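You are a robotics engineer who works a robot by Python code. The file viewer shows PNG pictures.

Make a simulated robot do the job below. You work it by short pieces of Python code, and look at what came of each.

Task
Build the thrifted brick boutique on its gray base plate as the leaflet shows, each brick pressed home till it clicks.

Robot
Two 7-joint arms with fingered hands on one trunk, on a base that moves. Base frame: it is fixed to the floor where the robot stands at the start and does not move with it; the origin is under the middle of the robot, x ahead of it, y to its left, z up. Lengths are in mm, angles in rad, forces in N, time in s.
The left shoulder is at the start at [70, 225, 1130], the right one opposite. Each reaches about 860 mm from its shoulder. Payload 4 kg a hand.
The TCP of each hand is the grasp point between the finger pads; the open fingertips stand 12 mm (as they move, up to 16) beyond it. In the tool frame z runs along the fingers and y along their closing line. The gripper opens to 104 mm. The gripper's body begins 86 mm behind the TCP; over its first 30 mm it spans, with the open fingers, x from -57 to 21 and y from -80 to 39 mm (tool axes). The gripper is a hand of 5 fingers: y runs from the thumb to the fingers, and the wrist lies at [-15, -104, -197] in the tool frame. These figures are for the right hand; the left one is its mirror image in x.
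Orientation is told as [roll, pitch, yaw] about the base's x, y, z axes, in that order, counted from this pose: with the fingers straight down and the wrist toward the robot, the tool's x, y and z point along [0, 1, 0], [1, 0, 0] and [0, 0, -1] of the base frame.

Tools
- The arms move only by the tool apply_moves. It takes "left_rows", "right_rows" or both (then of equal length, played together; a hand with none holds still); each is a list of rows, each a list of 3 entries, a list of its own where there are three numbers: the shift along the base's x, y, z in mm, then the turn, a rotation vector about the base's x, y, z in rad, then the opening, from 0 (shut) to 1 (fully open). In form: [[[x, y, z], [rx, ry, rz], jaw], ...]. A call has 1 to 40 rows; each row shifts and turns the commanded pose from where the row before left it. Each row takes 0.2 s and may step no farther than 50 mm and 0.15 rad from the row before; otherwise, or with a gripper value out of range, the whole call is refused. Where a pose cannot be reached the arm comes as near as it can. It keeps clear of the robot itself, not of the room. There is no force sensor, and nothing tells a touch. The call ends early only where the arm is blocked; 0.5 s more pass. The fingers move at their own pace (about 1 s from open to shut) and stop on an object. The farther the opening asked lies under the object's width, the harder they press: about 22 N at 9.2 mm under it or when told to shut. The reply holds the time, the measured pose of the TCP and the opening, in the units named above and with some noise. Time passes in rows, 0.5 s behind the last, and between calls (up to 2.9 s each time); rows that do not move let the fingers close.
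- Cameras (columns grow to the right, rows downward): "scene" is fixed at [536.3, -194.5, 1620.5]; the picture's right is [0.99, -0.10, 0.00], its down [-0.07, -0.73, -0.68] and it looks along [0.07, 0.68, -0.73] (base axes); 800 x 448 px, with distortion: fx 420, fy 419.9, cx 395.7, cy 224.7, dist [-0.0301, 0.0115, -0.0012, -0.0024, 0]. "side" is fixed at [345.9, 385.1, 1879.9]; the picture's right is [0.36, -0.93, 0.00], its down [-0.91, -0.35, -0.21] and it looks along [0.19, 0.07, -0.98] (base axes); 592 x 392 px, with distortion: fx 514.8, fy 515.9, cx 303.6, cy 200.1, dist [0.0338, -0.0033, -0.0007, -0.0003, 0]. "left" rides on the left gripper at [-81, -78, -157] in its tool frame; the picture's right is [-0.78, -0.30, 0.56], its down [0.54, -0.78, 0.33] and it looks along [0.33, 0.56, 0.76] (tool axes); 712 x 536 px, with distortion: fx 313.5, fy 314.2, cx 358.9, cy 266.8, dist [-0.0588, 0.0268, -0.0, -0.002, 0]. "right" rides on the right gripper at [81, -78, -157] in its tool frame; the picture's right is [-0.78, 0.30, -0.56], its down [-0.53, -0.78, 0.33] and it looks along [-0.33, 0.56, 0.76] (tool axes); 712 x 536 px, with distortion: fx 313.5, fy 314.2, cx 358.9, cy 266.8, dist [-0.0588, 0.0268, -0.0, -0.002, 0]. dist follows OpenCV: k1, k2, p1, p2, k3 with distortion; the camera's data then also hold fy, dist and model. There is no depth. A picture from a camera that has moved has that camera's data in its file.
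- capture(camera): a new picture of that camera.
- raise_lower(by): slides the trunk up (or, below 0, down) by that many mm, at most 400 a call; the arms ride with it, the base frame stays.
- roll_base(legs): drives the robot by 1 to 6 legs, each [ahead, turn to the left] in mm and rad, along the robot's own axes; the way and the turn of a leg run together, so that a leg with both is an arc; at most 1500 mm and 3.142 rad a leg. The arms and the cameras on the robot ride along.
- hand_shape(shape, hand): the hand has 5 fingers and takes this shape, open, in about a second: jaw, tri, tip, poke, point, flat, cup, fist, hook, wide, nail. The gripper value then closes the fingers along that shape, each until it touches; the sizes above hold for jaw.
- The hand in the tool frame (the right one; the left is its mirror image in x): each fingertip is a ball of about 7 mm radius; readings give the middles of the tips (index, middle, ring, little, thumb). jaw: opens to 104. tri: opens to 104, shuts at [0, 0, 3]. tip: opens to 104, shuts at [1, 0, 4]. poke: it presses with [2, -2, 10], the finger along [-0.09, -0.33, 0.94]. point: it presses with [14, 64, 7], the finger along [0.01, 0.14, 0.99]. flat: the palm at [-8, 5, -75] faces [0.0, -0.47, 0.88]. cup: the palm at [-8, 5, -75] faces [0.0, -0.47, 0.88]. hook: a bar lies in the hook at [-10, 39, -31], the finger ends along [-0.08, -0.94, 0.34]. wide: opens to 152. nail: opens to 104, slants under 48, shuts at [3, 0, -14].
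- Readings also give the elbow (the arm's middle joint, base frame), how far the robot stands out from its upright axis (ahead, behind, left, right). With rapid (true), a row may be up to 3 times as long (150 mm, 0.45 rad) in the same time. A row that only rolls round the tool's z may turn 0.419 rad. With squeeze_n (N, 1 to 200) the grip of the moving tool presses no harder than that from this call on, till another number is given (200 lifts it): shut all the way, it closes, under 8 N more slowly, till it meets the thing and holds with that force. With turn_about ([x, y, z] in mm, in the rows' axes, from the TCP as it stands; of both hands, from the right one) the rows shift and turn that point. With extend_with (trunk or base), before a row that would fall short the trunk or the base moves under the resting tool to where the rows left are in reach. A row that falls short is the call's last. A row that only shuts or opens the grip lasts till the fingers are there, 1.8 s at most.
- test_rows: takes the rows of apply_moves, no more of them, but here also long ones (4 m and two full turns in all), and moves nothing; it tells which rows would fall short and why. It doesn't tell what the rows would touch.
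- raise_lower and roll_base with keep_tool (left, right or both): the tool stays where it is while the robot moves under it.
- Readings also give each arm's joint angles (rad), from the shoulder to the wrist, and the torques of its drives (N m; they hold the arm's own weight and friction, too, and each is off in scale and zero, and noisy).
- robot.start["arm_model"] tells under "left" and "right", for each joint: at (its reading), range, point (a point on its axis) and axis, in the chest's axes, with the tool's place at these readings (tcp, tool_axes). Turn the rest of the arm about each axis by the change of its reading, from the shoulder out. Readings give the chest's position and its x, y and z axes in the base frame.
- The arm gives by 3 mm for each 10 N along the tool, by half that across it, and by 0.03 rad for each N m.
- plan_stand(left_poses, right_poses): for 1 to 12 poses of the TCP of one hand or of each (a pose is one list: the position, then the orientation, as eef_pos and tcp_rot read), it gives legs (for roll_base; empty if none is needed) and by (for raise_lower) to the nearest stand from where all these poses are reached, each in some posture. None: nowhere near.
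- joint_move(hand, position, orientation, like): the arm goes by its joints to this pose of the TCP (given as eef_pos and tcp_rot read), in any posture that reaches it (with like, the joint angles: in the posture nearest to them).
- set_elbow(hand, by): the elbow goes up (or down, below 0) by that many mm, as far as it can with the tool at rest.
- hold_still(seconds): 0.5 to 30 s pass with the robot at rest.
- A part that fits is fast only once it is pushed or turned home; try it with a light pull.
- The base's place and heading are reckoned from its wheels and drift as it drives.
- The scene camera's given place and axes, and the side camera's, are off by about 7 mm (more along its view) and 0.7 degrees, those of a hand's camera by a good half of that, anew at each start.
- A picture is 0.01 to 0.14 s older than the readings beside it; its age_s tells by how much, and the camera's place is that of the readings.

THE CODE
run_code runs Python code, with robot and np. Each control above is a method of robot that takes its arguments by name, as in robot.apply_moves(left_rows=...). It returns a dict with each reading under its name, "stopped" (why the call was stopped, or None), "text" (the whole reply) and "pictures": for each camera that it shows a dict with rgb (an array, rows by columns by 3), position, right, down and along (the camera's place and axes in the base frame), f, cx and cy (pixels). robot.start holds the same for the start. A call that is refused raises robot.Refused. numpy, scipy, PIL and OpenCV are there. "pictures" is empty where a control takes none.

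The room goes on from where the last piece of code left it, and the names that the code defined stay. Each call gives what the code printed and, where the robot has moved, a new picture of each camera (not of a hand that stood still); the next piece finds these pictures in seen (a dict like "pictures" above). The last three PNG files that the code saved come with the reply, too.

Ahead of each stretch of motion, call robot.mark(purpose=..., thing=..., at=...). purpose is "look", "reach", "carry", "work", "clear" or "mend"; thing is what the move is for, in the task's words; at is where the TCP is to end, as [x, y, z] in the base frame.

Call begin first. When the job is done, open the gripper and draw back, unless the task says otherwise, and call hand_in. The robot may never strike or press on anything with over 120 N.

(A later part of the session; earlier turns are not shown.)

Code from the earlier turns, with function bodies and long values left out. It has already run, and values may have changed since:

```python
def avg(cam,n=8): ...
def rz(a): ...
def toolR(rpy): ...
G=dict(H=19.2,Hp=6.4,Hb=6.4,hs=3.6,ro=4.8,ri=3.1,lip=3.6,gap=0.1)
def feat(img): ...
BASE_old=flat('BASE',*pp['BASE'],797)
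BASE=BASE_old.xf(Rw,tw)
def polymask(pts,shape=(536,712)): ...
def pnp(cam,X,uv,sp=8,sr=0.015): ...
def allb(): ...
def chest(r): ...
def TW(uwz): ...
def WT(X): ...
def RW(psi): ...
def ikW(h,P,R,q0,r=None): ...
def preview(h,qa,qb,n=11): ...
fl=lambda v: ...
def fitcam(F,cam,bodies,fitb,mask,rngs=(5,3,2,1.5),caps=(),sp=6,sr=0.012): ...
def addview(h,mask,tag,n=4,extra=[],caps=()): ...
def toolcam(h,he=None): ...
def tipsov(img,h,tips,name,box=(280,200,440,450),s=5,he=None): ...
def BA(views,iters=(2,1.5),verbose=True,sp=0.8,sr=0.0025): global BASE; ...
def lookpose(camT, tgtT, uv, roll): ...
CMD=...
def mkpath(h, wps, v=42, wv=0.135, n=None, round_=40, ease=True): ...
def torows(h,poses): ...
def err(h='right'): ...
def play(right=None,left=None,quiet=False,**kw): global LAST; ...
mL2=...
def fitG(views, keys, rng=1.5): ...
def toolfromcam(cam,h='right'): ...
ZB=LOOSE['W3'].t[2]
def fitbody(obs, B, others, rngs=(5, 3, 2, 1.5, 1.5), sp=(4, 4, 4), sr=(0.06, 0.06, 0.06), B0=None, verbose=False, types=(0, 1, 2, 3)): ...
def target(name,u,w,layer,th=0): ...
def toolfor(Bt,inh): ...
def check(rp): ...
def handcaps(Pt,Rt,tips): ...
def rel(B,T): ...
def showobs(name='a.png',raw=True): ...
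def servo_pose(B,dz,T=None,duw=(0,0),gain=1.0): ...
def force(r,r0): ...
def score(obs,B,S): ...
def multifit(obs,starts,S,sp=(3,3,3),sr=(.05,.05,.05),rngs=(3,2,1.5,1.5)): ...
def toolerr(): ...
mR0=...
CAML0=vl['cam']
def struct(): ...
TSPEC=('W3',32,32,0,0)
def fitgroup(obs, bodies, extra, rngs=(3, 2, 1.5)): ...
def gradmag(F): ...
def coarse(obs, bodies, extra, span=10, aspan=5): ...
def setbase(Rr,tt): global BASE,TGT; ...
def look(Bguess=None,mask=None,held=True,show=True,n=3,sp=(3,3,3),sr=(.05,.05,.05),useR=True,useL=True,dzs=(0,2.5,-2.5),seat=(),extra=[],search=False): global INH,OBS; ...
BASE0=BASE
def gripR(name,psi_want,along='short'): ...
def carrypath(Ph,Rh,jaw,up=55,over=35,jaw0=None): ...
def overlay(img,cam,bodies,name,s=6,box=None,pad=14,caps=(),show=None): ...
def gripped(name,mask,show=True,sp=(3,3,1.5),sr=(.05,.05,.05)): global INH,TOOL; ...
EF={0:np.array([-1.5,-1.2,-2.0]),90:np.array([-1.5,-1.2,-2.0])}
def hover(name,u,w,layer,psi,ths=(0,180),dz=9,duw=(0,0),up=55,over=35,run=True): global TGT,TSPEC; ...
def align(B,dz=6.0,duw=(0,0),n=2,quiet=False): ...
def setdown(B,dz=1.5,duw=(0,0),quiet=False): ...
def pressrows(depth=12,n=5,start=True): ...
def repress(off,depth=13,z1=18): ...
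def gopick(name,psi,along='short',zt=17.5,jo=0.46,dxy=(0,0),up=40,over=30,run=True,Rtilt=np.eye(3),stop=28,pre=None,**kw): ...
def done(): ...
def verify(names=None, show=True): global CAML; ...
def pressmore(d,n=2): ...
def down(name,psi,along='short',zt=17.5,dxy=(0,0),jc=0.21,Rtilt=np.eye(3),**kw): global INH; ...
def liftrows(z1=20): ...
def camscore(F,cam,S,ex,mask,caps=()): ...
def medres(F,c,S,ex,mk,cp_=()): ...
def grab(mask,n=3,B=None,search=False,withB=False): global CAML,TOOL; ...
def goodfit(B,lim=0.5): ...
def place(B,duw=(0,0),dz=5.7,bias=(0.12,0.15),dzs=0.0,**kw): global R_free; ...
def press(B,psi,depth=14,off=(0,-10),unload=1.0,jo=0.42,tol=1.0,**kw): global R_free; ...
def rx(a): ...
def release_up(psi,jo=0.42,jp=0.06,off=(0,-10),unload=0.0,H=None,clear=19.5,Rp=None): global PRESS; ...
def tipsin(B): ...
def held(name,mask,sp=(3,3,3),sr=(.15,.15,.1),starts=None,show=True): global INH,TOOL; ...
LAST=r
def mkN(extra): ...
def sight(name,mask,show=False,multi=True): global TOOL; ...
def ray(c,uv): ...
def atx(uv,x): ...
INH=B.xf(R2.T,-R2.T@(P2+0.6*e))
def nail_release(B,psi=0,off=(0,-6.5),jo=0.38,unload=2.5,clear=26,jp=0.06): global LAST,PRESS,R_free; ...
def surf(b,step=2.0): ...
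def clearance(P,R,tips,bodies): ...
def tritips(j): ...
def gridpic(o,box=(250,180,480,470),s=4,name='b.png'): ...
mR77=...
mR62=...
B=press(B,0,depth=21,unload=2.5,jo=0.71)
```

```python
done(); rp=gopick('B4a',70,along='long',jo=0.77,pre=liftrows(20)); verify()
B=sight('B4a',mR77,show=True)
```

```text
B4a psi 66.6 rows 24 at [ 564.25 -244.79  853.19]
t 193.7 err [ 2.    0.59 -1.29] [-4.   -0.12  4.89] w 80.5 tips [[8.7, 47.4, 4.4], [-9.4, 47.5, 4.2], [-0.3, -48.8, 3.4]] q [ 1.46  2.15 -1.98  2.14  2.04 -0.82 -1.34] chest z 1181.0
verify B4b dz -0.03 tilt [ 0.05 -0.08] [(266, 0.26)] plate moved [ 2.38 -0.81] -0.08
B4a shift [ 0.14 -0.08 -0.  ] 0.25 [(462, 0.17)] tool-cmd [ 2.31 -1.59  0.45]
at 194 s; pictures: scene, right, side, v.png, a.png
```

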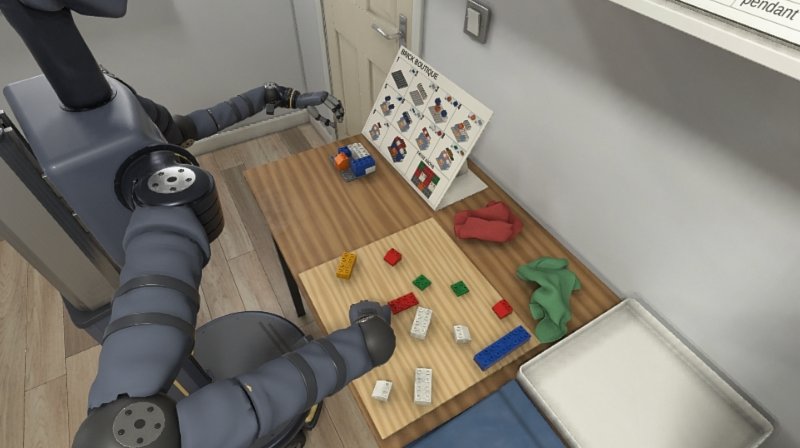

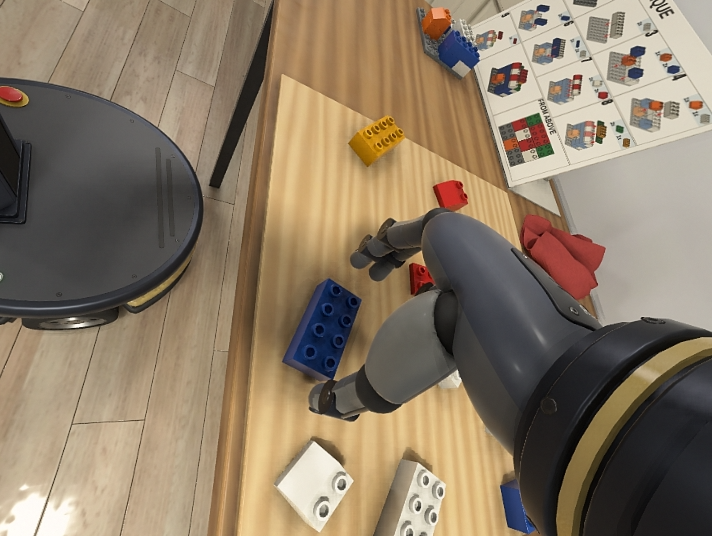

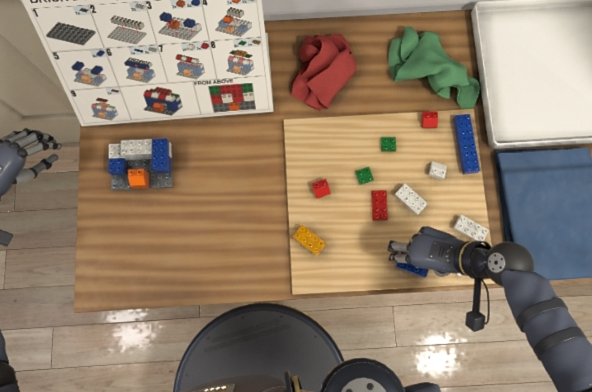

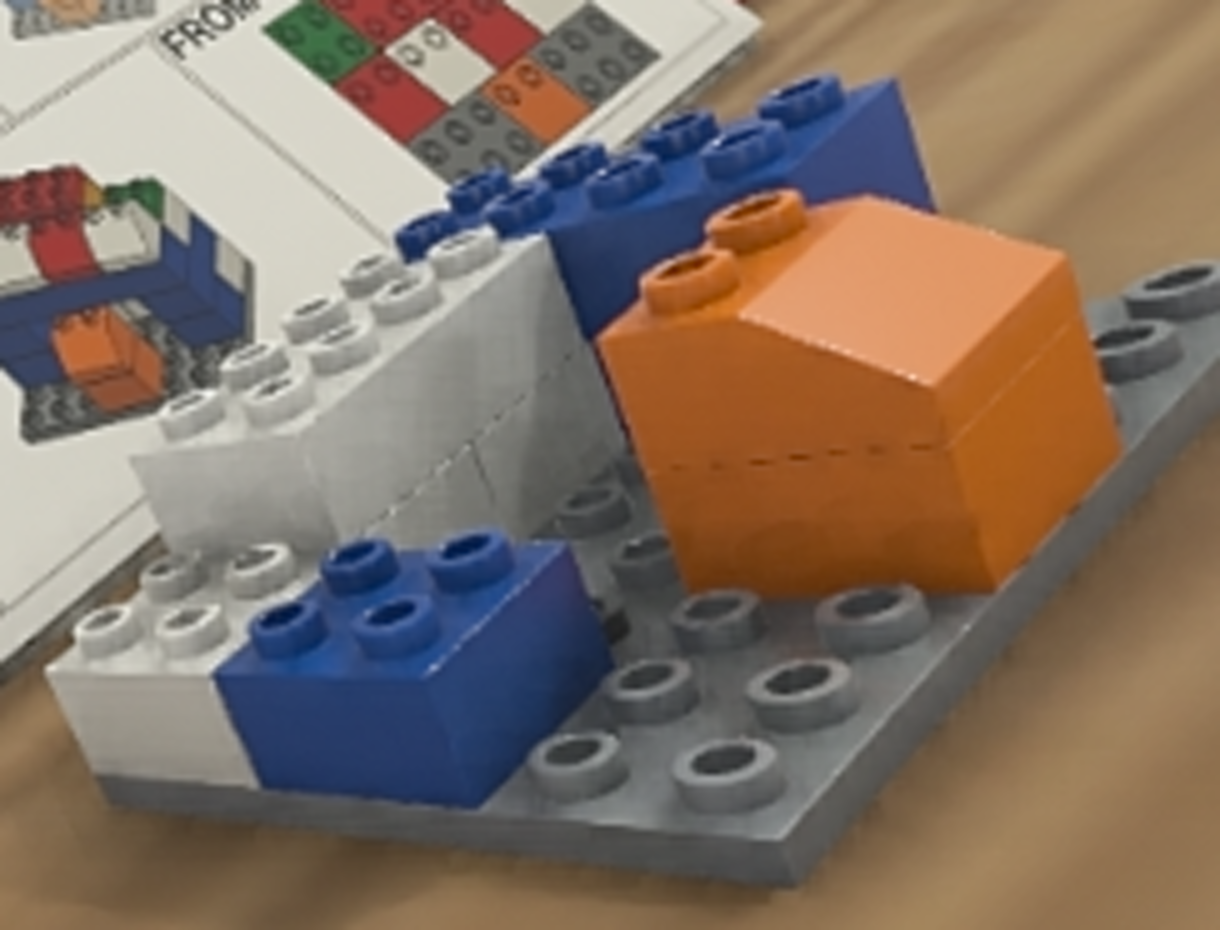

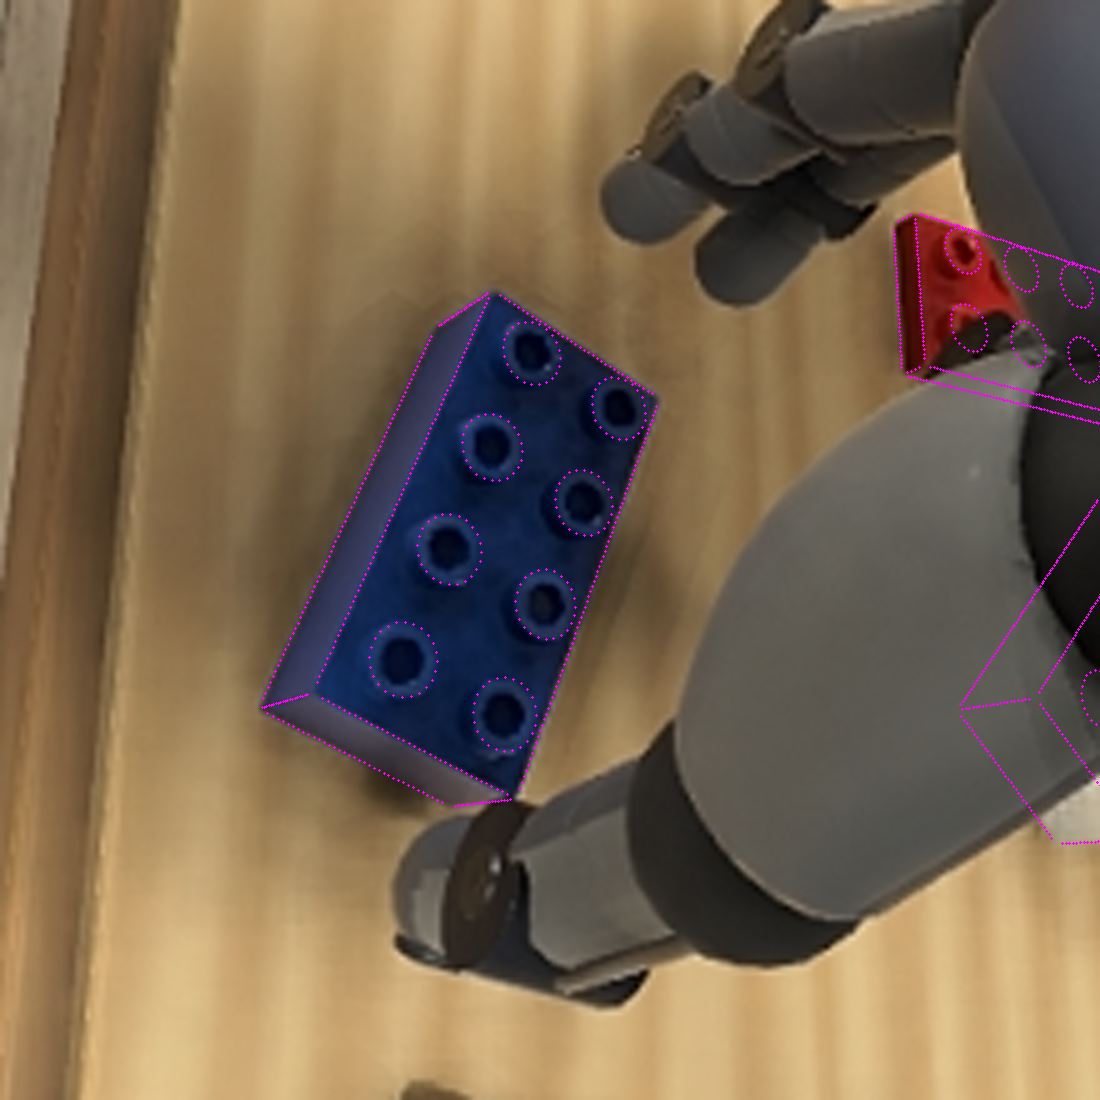

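```python
down('B4a',70,along='long',jc=0.52)
B=gripped('B4a',mR62,show=False)
if abs(B.t[2]-ZB)<1.5 and 54<LAST['right_gripper_width']<64:
    INH.t=INH.t+np.array([0.5,-1.6,-0.9])
    rp=hover('B4a',-48,16,1,0,ths=(90,270),dz=9,duw=(-3.5,0),up=55,over=38)
    R_free=LAST; B=look()
```

```text
t 196.1 err [ 1.05  0.11 -0.52] [-5.   -0.16  0.61] w 55.8 tips [[8.0, 36.7, 4.1], [-8.0, 37.5, 4.2], [0.0, -36.0, 2.9]] q [ 1.47  2.11 -2.09  2.11  2.04 -0.74 -1.38] chest z 1181.0
gripped B4a t=[ 0.43  1.9  17.17] rpy=[-178.96    0.77   90.55] [(341, 0.16)] lift -0.86 tilt [ 1.19 -0.66]
('B4a', -48, 16, 1, 90) rot from nominal 1.4 rows 21
t 200.8 err [ 1.23 -1.24 -1.98] [-0.51  1.27  5.59] w 58.1 tips [[8.0, 36.7, 4.1], [-8.8, 35.5, 4.6], [-0.1, -37.3, 3.0]] q [ 1.31 -0.14 -1.62  1.03  0.72 -1.37  1.51] chest z 1181.4
plate moved [0.57 0.01] -0.01 fitR (897, 0.27) fitL (1044, 0.35)
B4a off uwz [-1.17  0.21  8.44] rot [-1.03 -0.85  0.22] fit [(328, 0.28), (342, 0.27)] | tool-cmd [ 0.34 -1.02 -2.58] [ 0.03 -0.09  0.33] inh [ 0.39  0.23 15.96] [-179.71   -0.29   90.66]
at 201 s; pictures: scene, right, side, a.png
```

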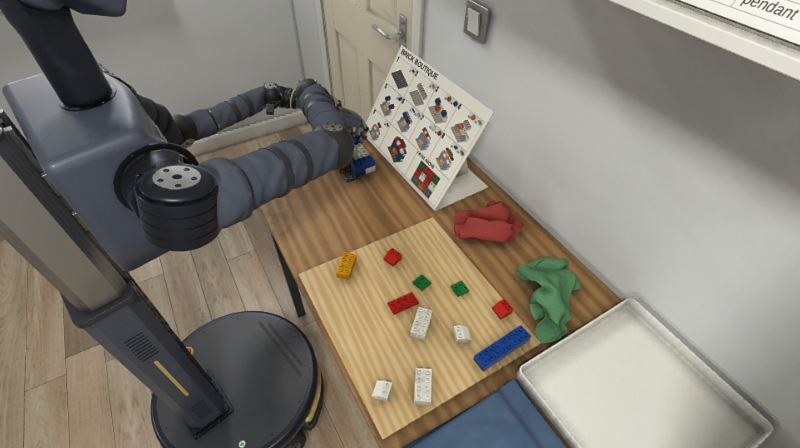

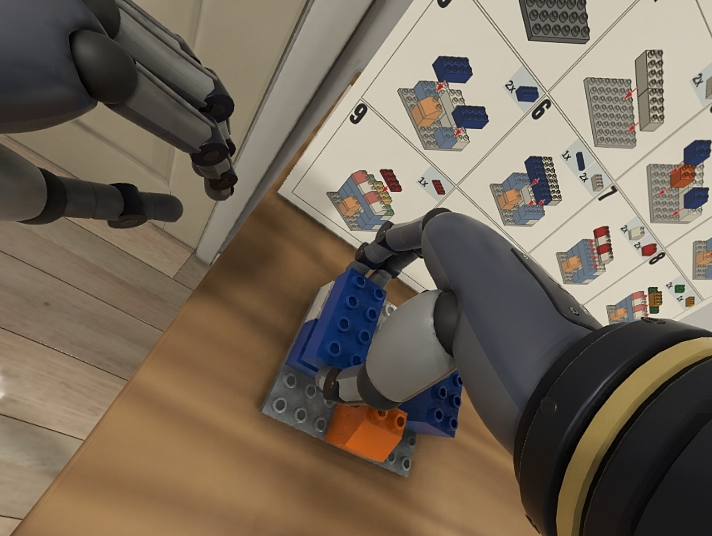

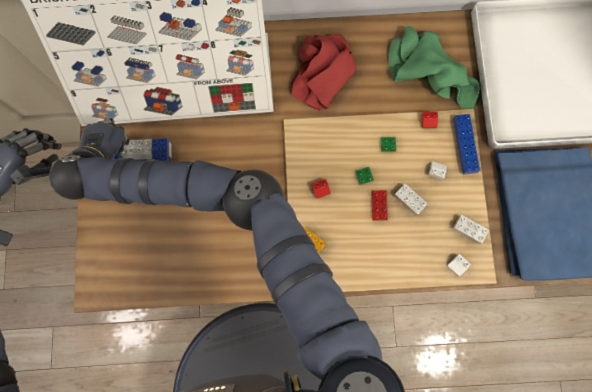

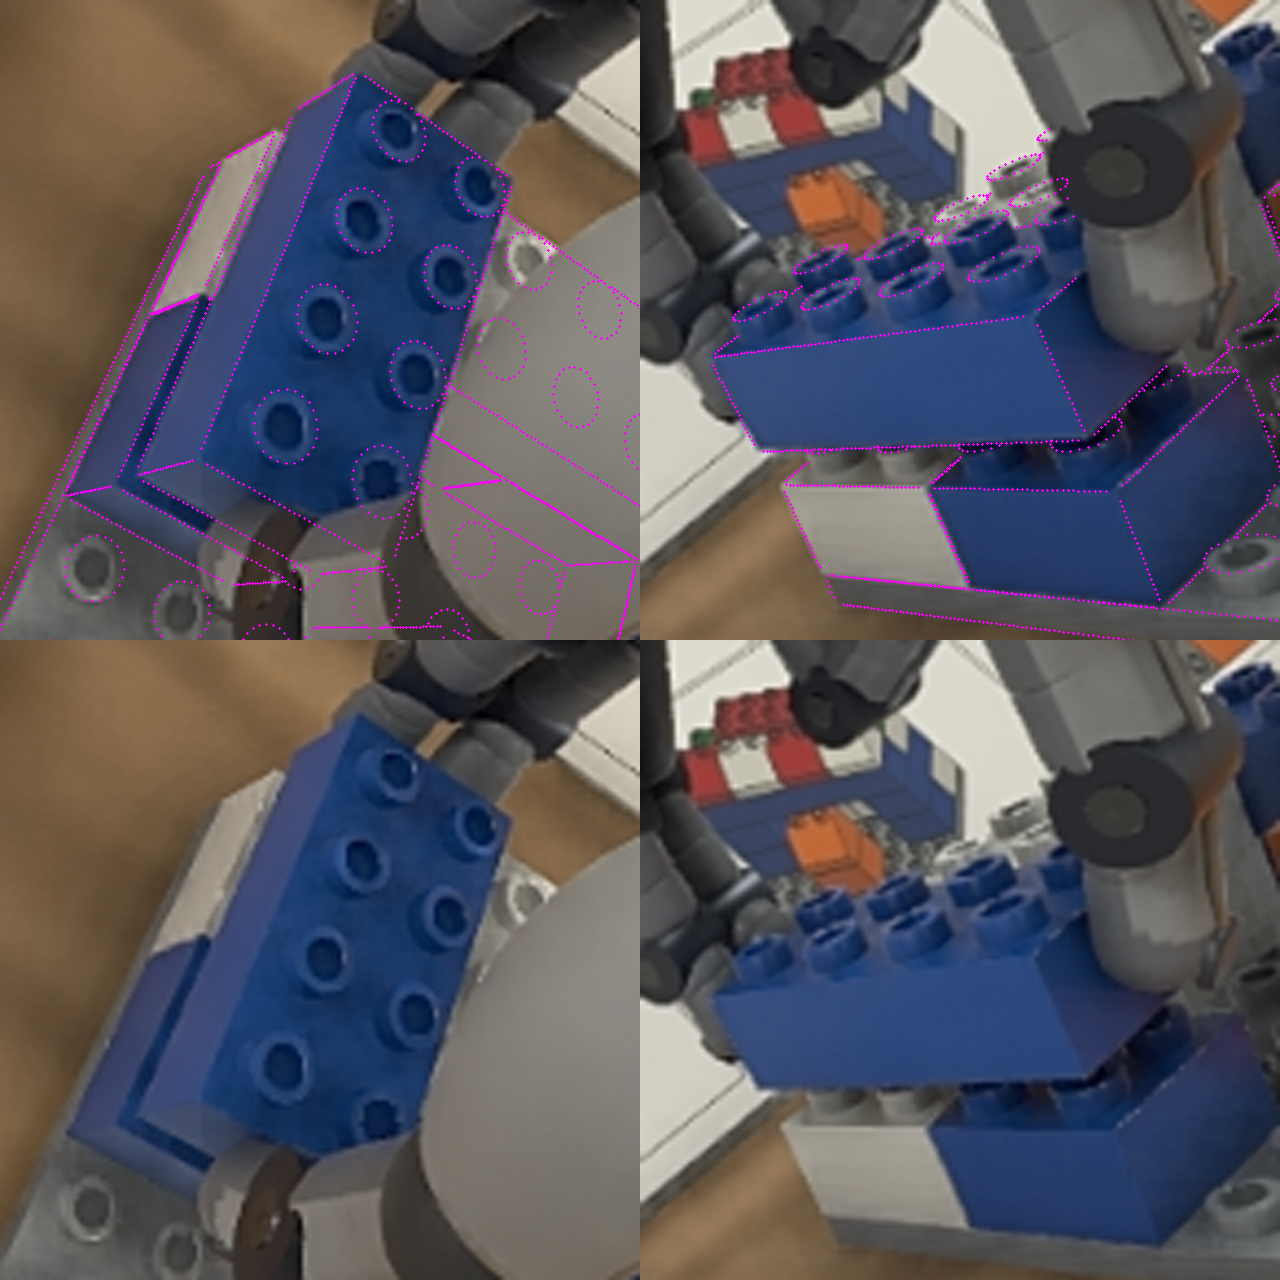

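```python
def setEF(u): EF[0]=np.array([-0.9-1.15*u/48,-1.2,-2.1])
setEF(-48)
B=place(B,duw=(-0.2,0))
```

```text
plate moved [-0.15  0.01] -0.00 fitR (896, 0.27) fitL (982, 0.34)
B4a off uwz [0.03 0.33 5.77] rot [-0.16 -0.31 -0.09] fit [(324, 0.25), (348, 0.27)] | tool-cmd [ 0.2  -0.76 -2.56] [-0.05 -0.22  0.32] inh [ 0.33  0.19 15.92] [-179.89   -0.37   90.74]
t 202.5 err [ 0.72 -0.23  2.33] [2.74 1.57 6.86] w 58.1 tips [[8.0, 36.7, 4.1], [-8.8, 35.5, 4.6], [-0.1, -37.3, 3.0]] q [ 1.29 -0.13 -1.63  1.06  0.68 -1.35  1.55] chest z 1182.1
force [-1.79  1.   -5.29]
plate moved [-0.61  0.55] 0.14 fitR (889, 0.28) fitL (972, 0.34)
B4a off uwz [-0.18 -0.09  3.54] rot [-0.02 -0.   -0.07] fit [(336, 0.29), (333, 0.29)] | tool-cmd [-0.73 -0.46  0.58] [0.01 0.04 0.5 ] inh [ 0.27  0.07 15.52] [179.85  -0.44  90.84]
at 203 s; pictures: scene, right, side, a.png
```

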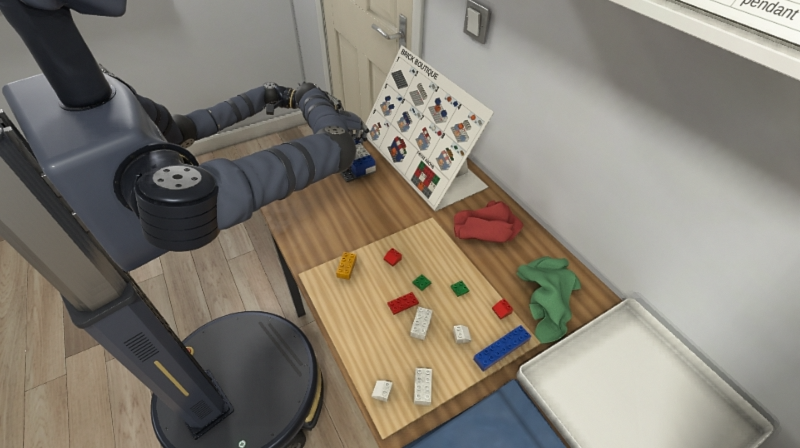

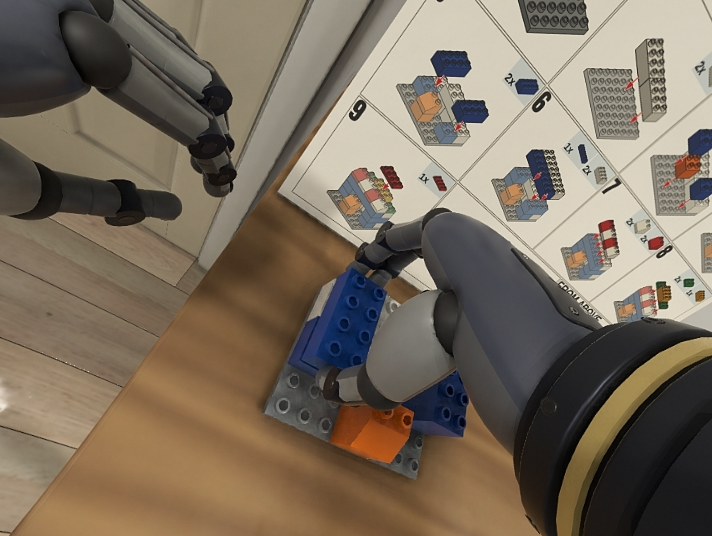

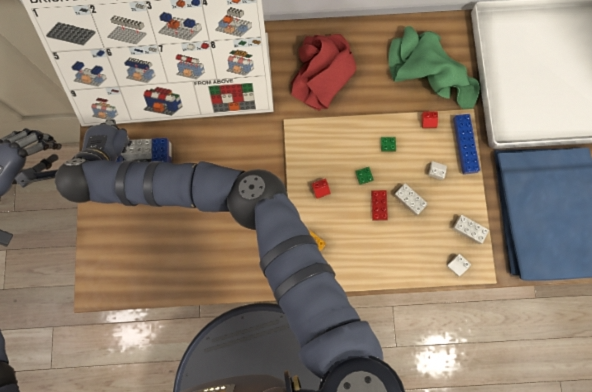

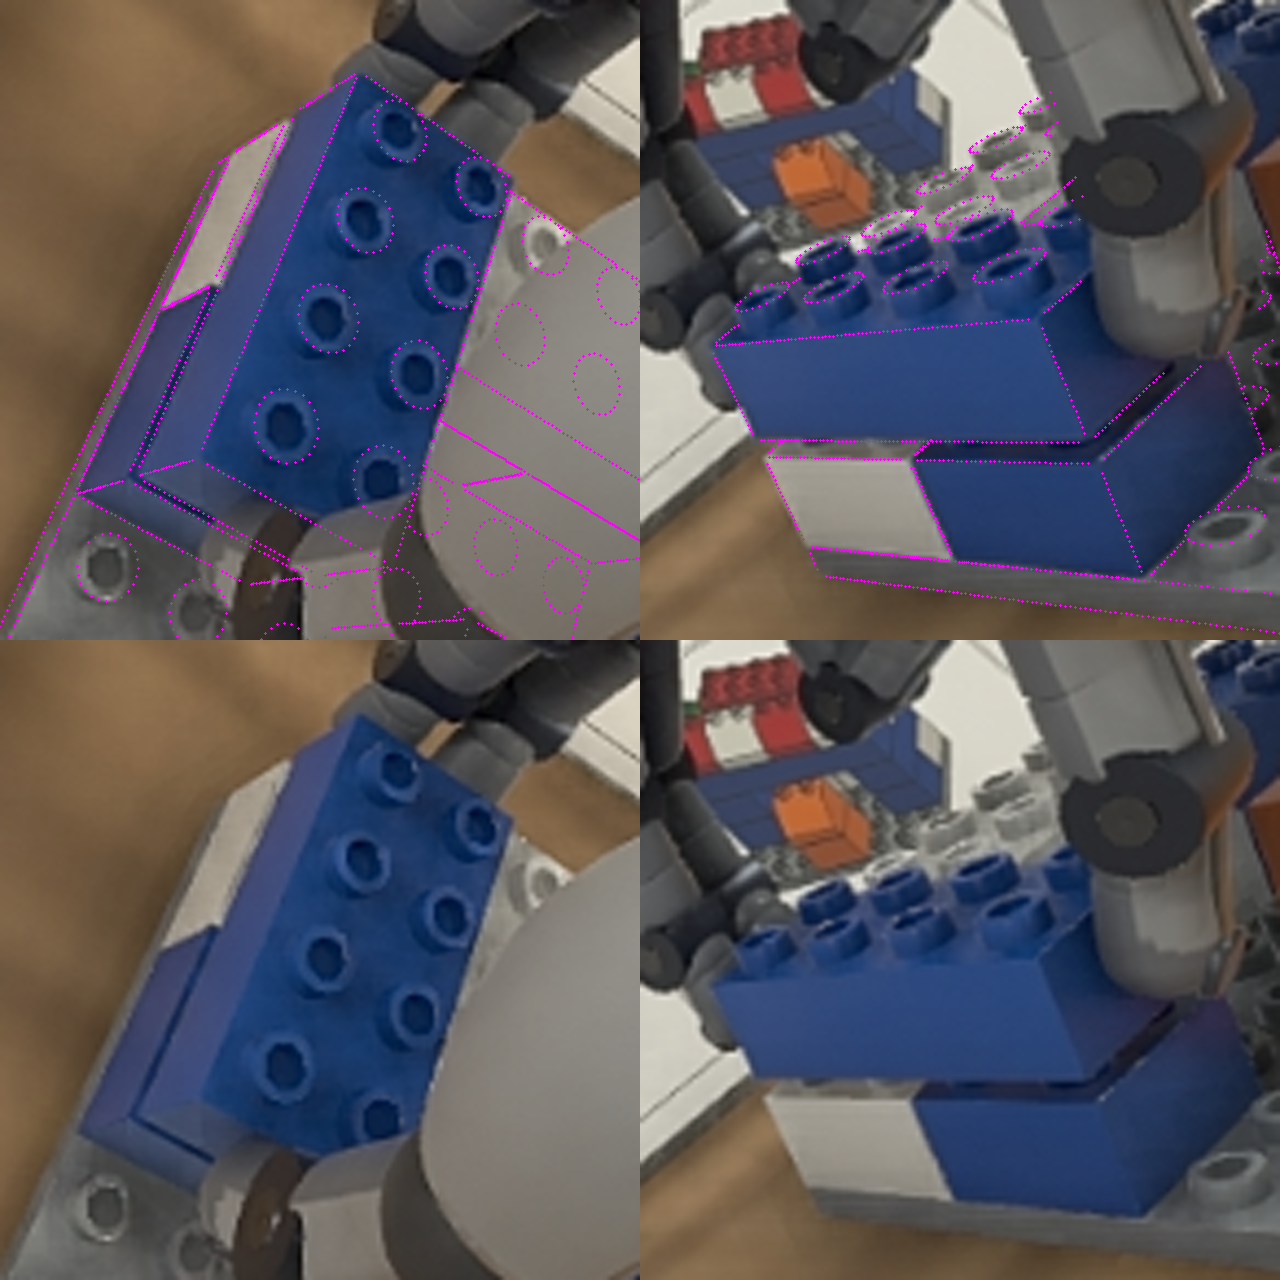

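```python
B=press(B,0,depth=21,unload=2.5,jo=0.71)
```

```text
plate moved [0.54 0.  ] 0.04 fitR (1060, 0.29) fitL (1080, 0.36)
B4a off uwz [0.01 0.14 3.5 ] rot [-0.21 -0.05 -0.11] fit [(204, 0.19), (345, 0.27)] | tool-cmd [-0.26 -0.43 -1.79] [ 0.16 -0.2   0.35]
t 206.0 err [-0.39  6.18 18.71] [ 21.69 -10.74  12.83] w 6.3 tips [[8.9, 8.8, 3.2], [-8.5, 6.7, 1.0], [0.7, -7.9, 1.9]] q [ 1.3  -0.1  -1.61  1.14  0.66 -1.4   1.57] chest z 1182.2
force [  7.91  -3.49 -31.98]
plate moved [-2.29  1.04] 0.05 fitR (1081, 0.31) fitL (1105, 0.37)
B4a off uwz [-0.07  0.18  1.7 ] rot [ 1.94  2.04 -0.21] fit [(180, 0.23), (255, 0.28)] | tool-cmd [-7.69  1.6  17.71] [1.04 0.74 0.76]
tool-top [-1.04  0.5   9.81]
at 206 s; pictures: scene, right, side, a.png
```

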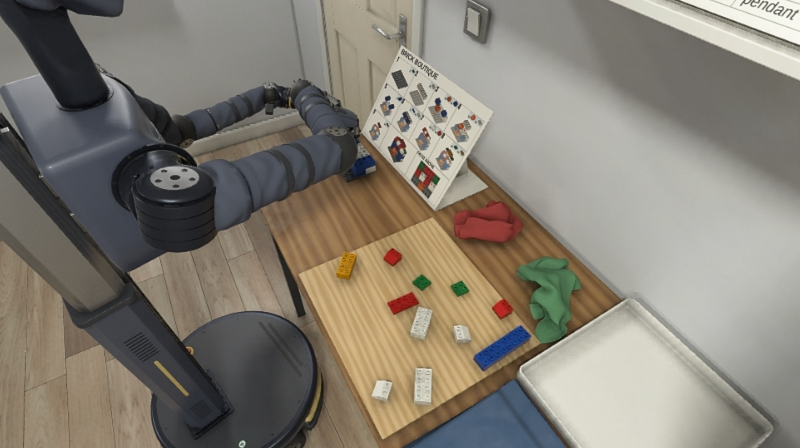

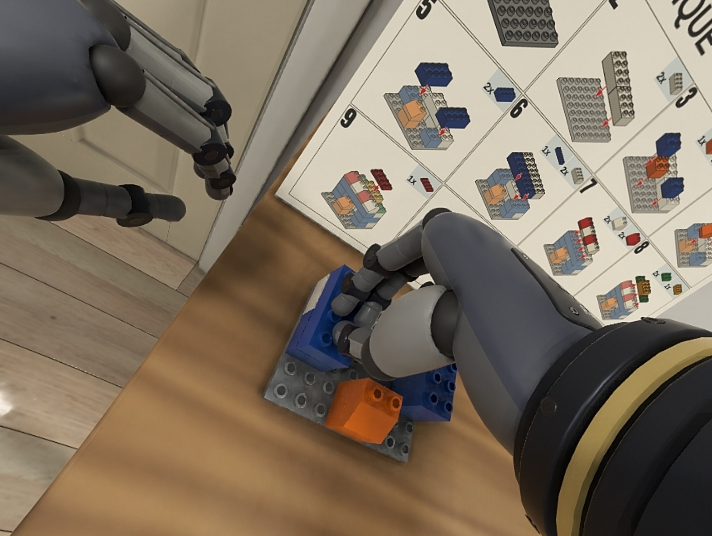

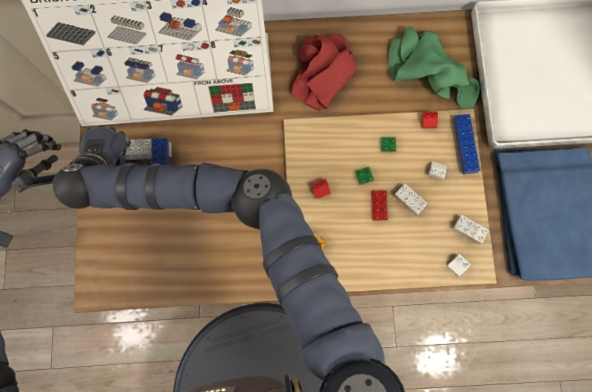

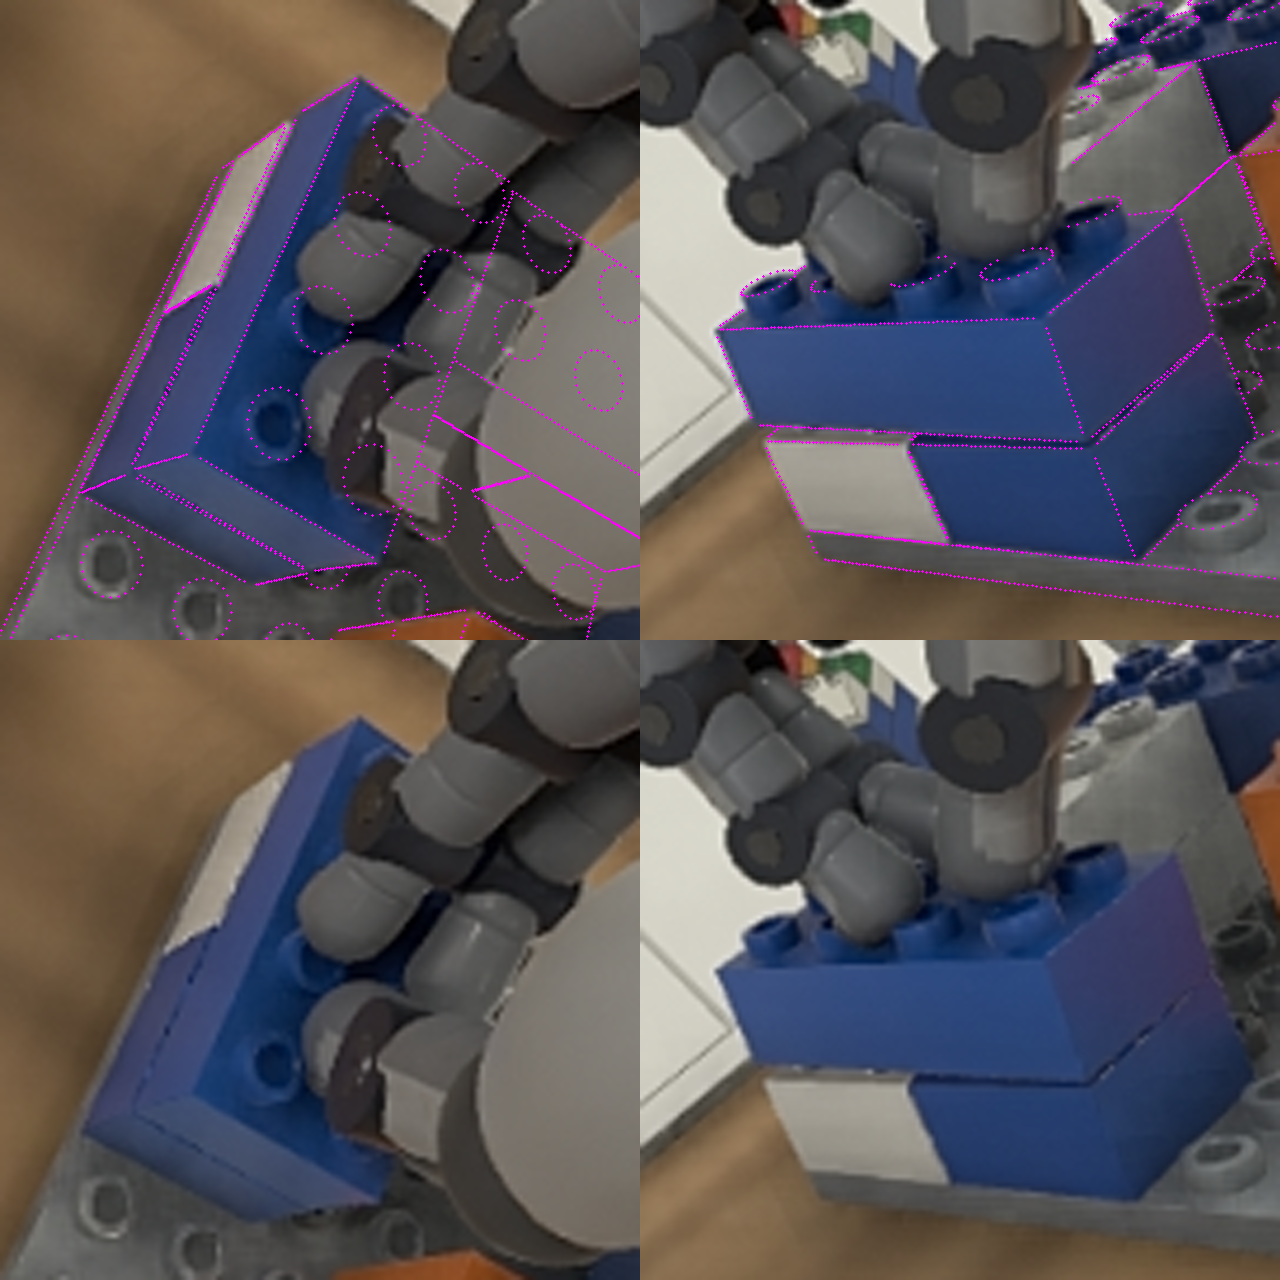

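```python
P,R,j=CMD['right']; d=BASE.R@np.array([-2.5,2.5,-4.0]); PRESS['z']-=4
play(right=[(P+d*.5,R,j),(P+d,R,j)]); print('force',force(LAST,R_free)); B=look(Bguess=B,held=False,dzs=(0,),seat=(0,2),mask=mR0); print('tool-top',BASE.R.T@(TOOL[0]-PRESS['top']))
```

```text
t 206.9 err [ 0.4   3.25 22.11] [ 16.68 -14.24   9.78] w 6.3 tips [[8.0, 7.9, 3.6], [-8.4, 5.6, -0.5], [0.4, -8.8, 1.7]] q [ 1.29 -0.12 -1.61  1.11  0.66 -1.39  1.56] chest z 1182.2
force [  1.22   0.33 -38.48]
(searched)
plate moved [-3.54 -0.25] 0.10 fitR (1072, 0.32) fitL (1122, 0.37)
B4a off uwz [-0.07  0.13  0.37] rot [-0.5   1.73 -0.23] fit [(172, 0.23), (255, 0.36)] | tool-cmd [-9.09  0.31 21.08] [1.1  0.49 0.81]
tool-top [-4.94  1.7   9.18]
at 207 s; pictures: scene, side, a.png
```

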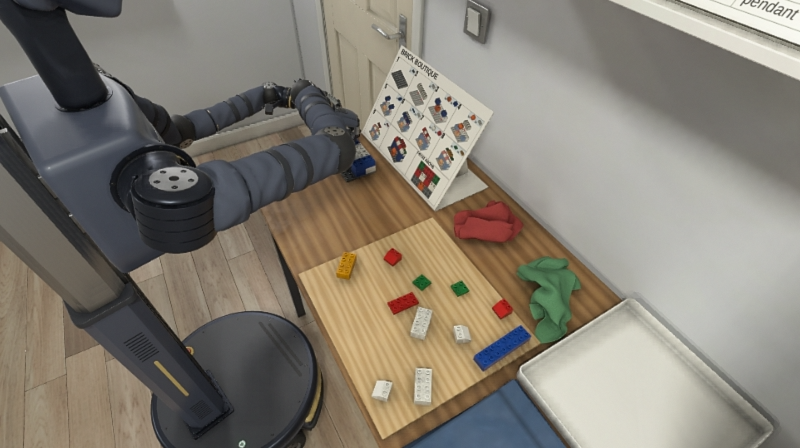

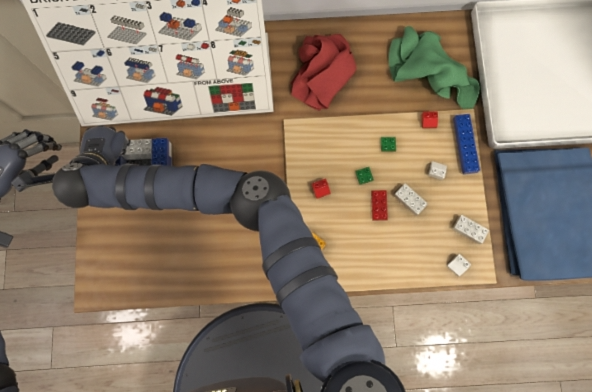

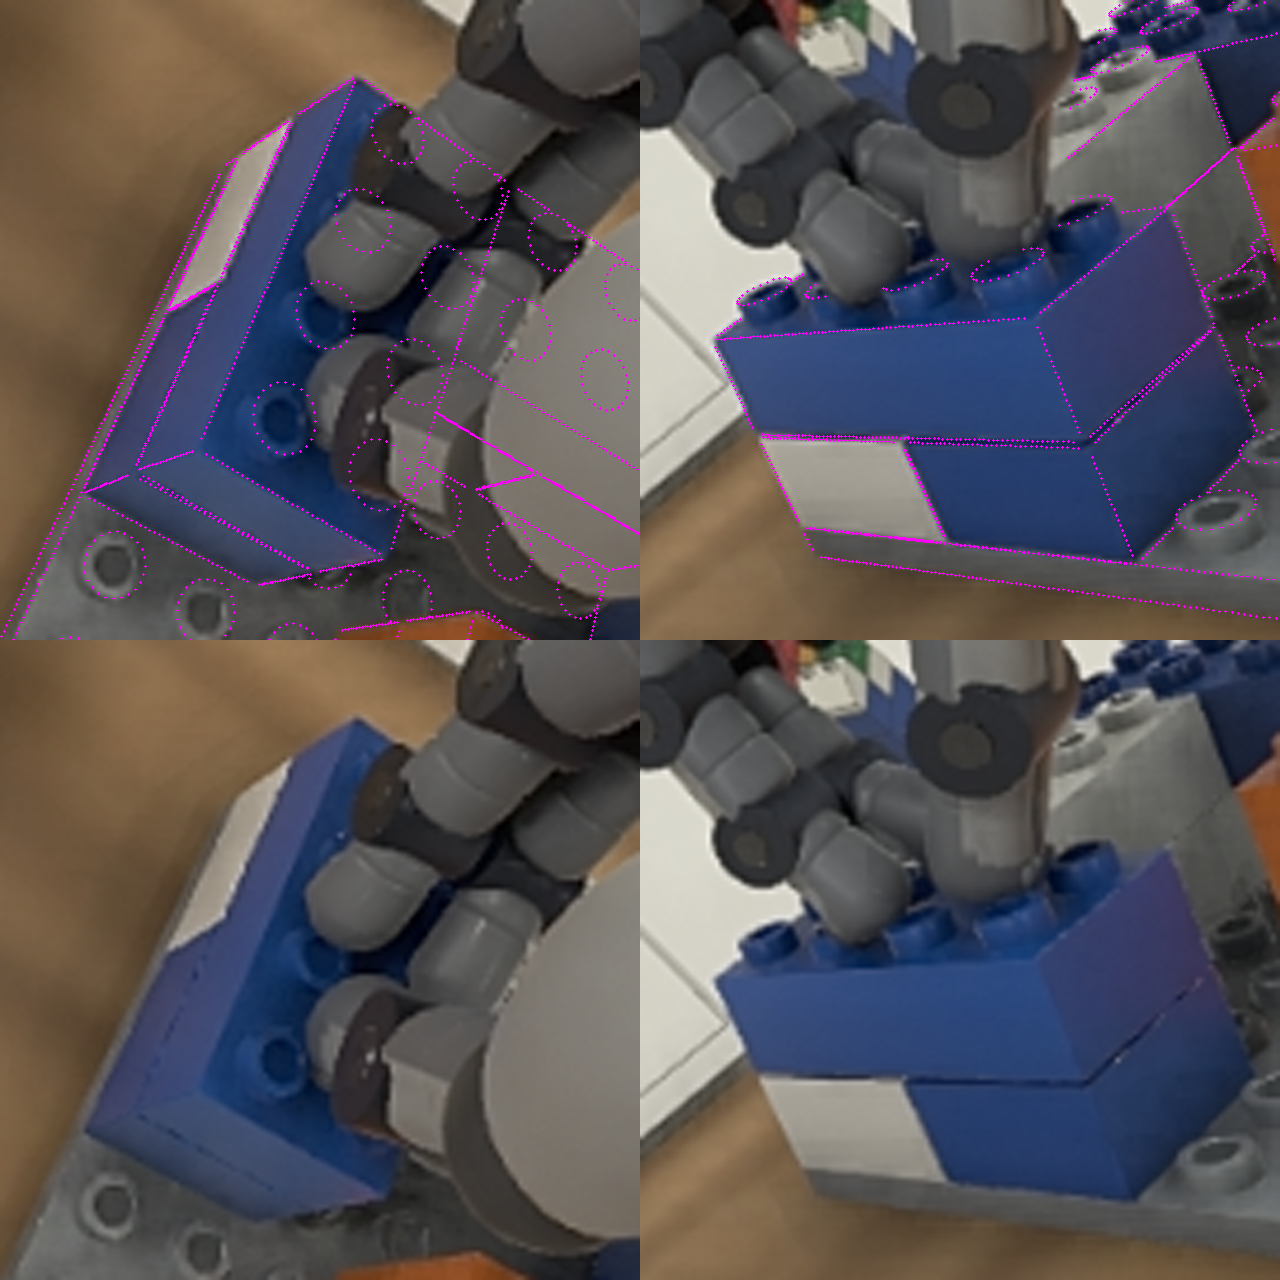

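```python
old=PRESS['at']; sh=BASE.R@np.array([-3.0,0.5,0]); PRESS['at']=lambda z:old(z)+sh
play(right=repress((-0.8,-23),depth=19)); print('force',force(LAST,R_free)); B=look(Bguess=B,held=False,dzs=(0,),seat=(0,),mask=mR0); print('tool-top',BASE.R.T@(TOOL[0]-PRESS['top']))
```

```text
t 209.8 err [ 1.89  6.16 18.91] [ 32.76 -15.48  11.01] w 6.0 tips [[8.8, 8.3, 3.4], [-8.7, 8.8, 2.5], [0.0, -11.3, 2.9]] q [ 1.31 -0.11 -1.62  1.16  0.66 -1.42  1.61] chest z 1180.5
force [  9.07  -5.68 -32.92]
(searched)
plate moved [-0.79 -1.79] -2.57 fitR (465, 0.33) fitL (474, 0.45)
B4a off uwz [-0.39 -1.12  0.4 ] rot [-1.04 -0.45 -1.36] fit [(87, 0.44), (160, 0.46)] | tool-cmd [-7.42  2.7  18.07] [1.47 1.61 0.31]
tool-top [-1.34  2.07 12.17]
at 210 s; pictures: scene, right, side, a.png
```

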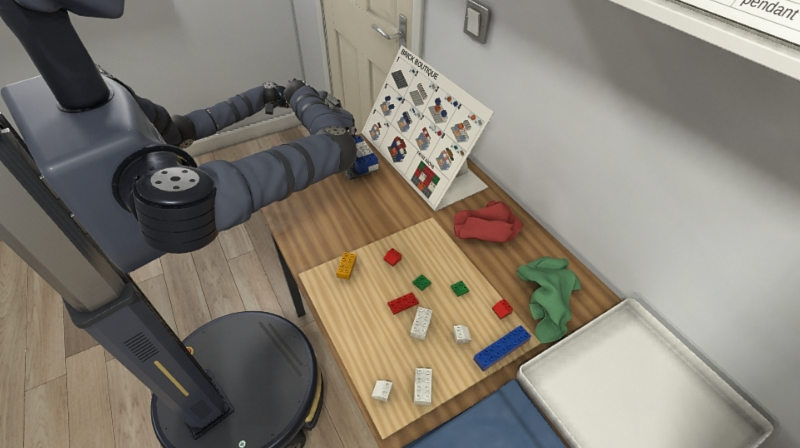

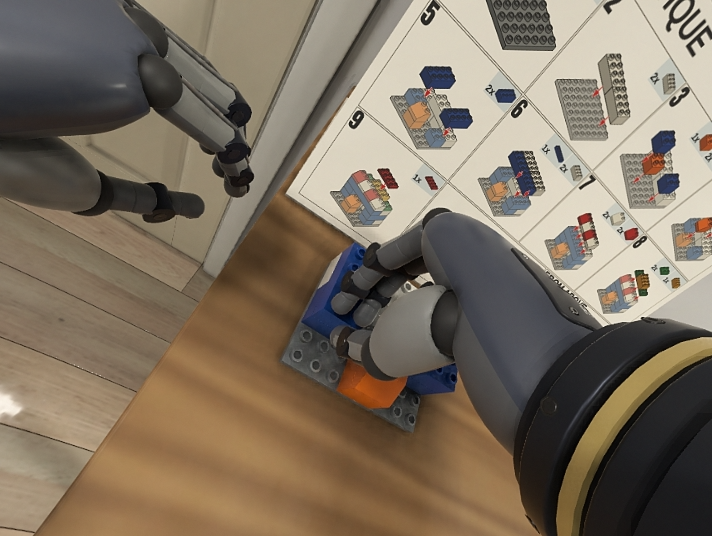

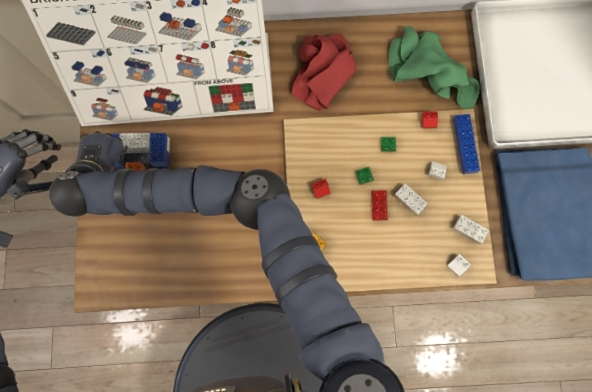

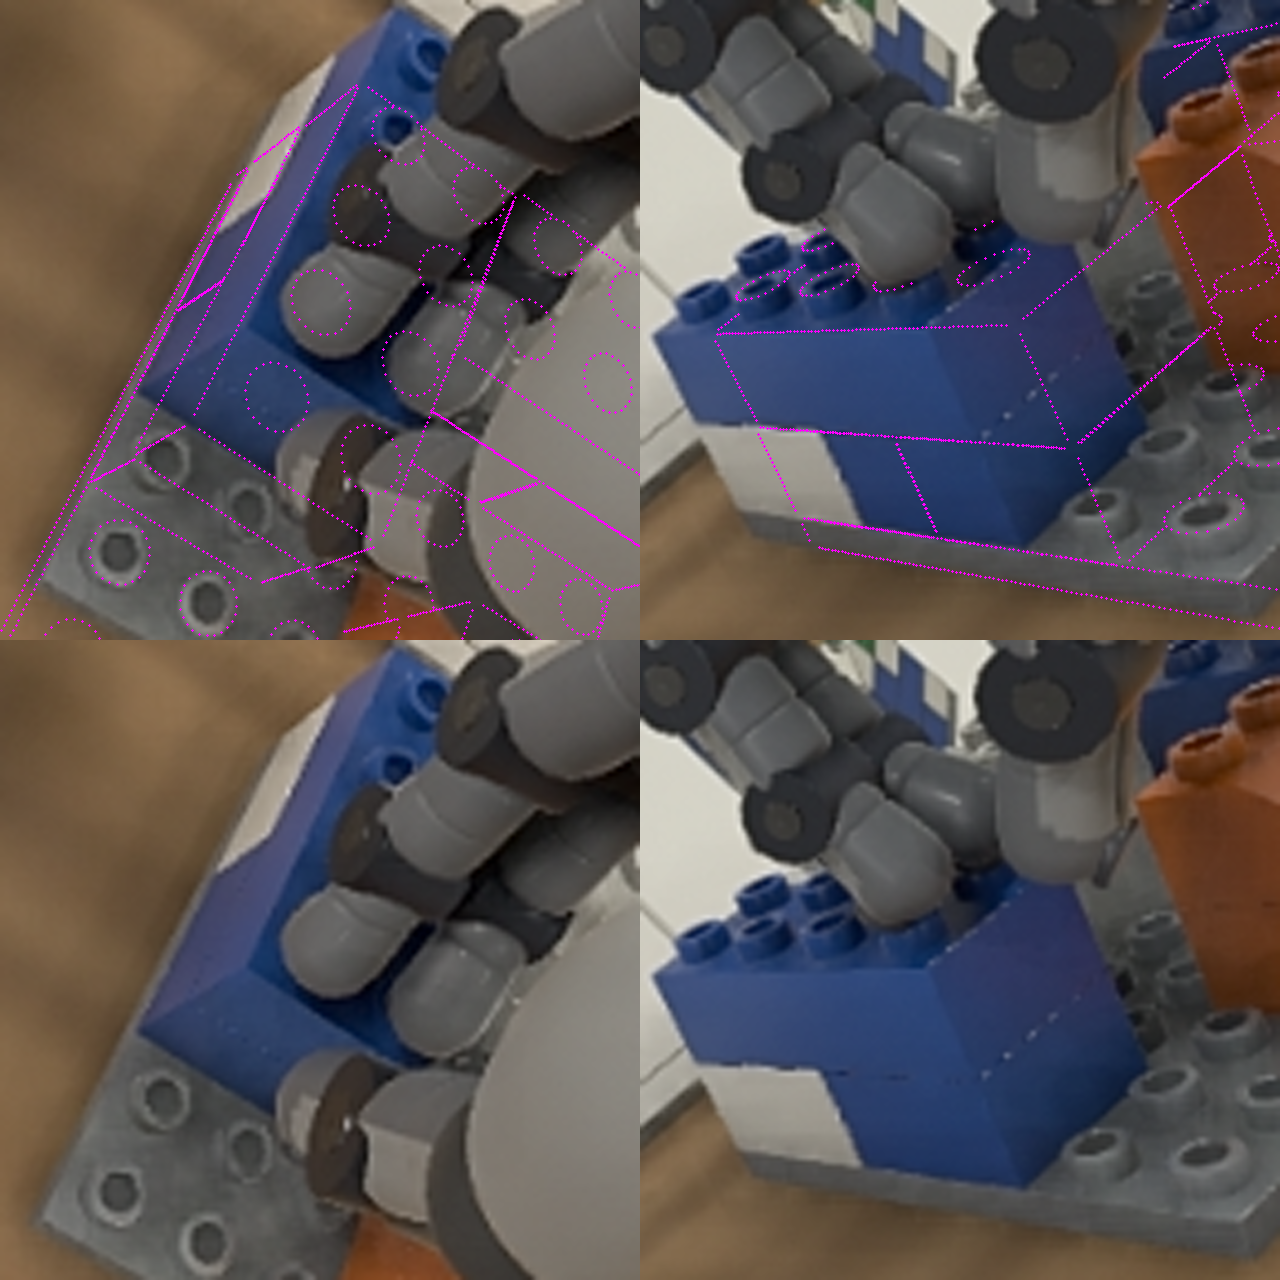

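```python
done()
def refind(guess=(0,0,0),span=10):
    pl=avg('left',3); Fl=feat(pl['f32']); Pt,Rt=np.array(LAST['right_eef_pos']),toolR(LAST['right_tcp_rot']); caps=handcaps(Pt,Rt,LAST['right_fingertips'])
    Rr=rz(np.radians(guess[2])); setbase(Rr,BASE.t-Rr@BASE.t+BASE.R@[guess[0],guess[1],0]); obs=[(Fl,CAML0,mL2,caps)]
    print(setbase(*coarse(obs,struct(),[],span))); print(setbase(*fitgroup(obs,struct(),[],(3,2,1.5,1.2)))); print(medres(Fl,CAML0,struct(),[],mL2,caps))
refind((0,16,2.5))
B=look(Bguess=target(*TSPEC),held=False,dzs=(0,),mask=mR0)
print(BASE,BASE0,BASE_old,'moved from start',BASE0.R.T@(BASE.t-BASE0.t),BASE.ang()[2]-BASE0.ang()[2])
```

```text
(array([-0.91,  0.42,  0.  ]), np.float64(-1.0))
(array([0.92, 0.32, 0.  ]), np.float64(-0.8929223289346879))
(1170, 0.37)
plate moved [-0.03 -0.05] 0.05 fitR (768, 0.28) fitL (944, 0.35)
B4a off uwz [0.21 0.52 0.08] rot [-0.15 -0.22 -0.15] fit [(90, 0.1), (265, 0.28)] | tool-cmd [-7.42  2.82 17.95] [1.49 1.42 0.7 ]
BASE t=[508.73 836.21 797.69] rpy=[  0.     0.   -66.72] BASE t=[501.19 822.36 797.69] rpy=[  0.     0.   -62.79] BASE t=[513.03 815.26 797.  ] rpy=[  0.     0.   -63.63] moved from start [-8.87 13.03  0.  ] -3.9275818491902115
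at 210 s; pictures: a.png
```

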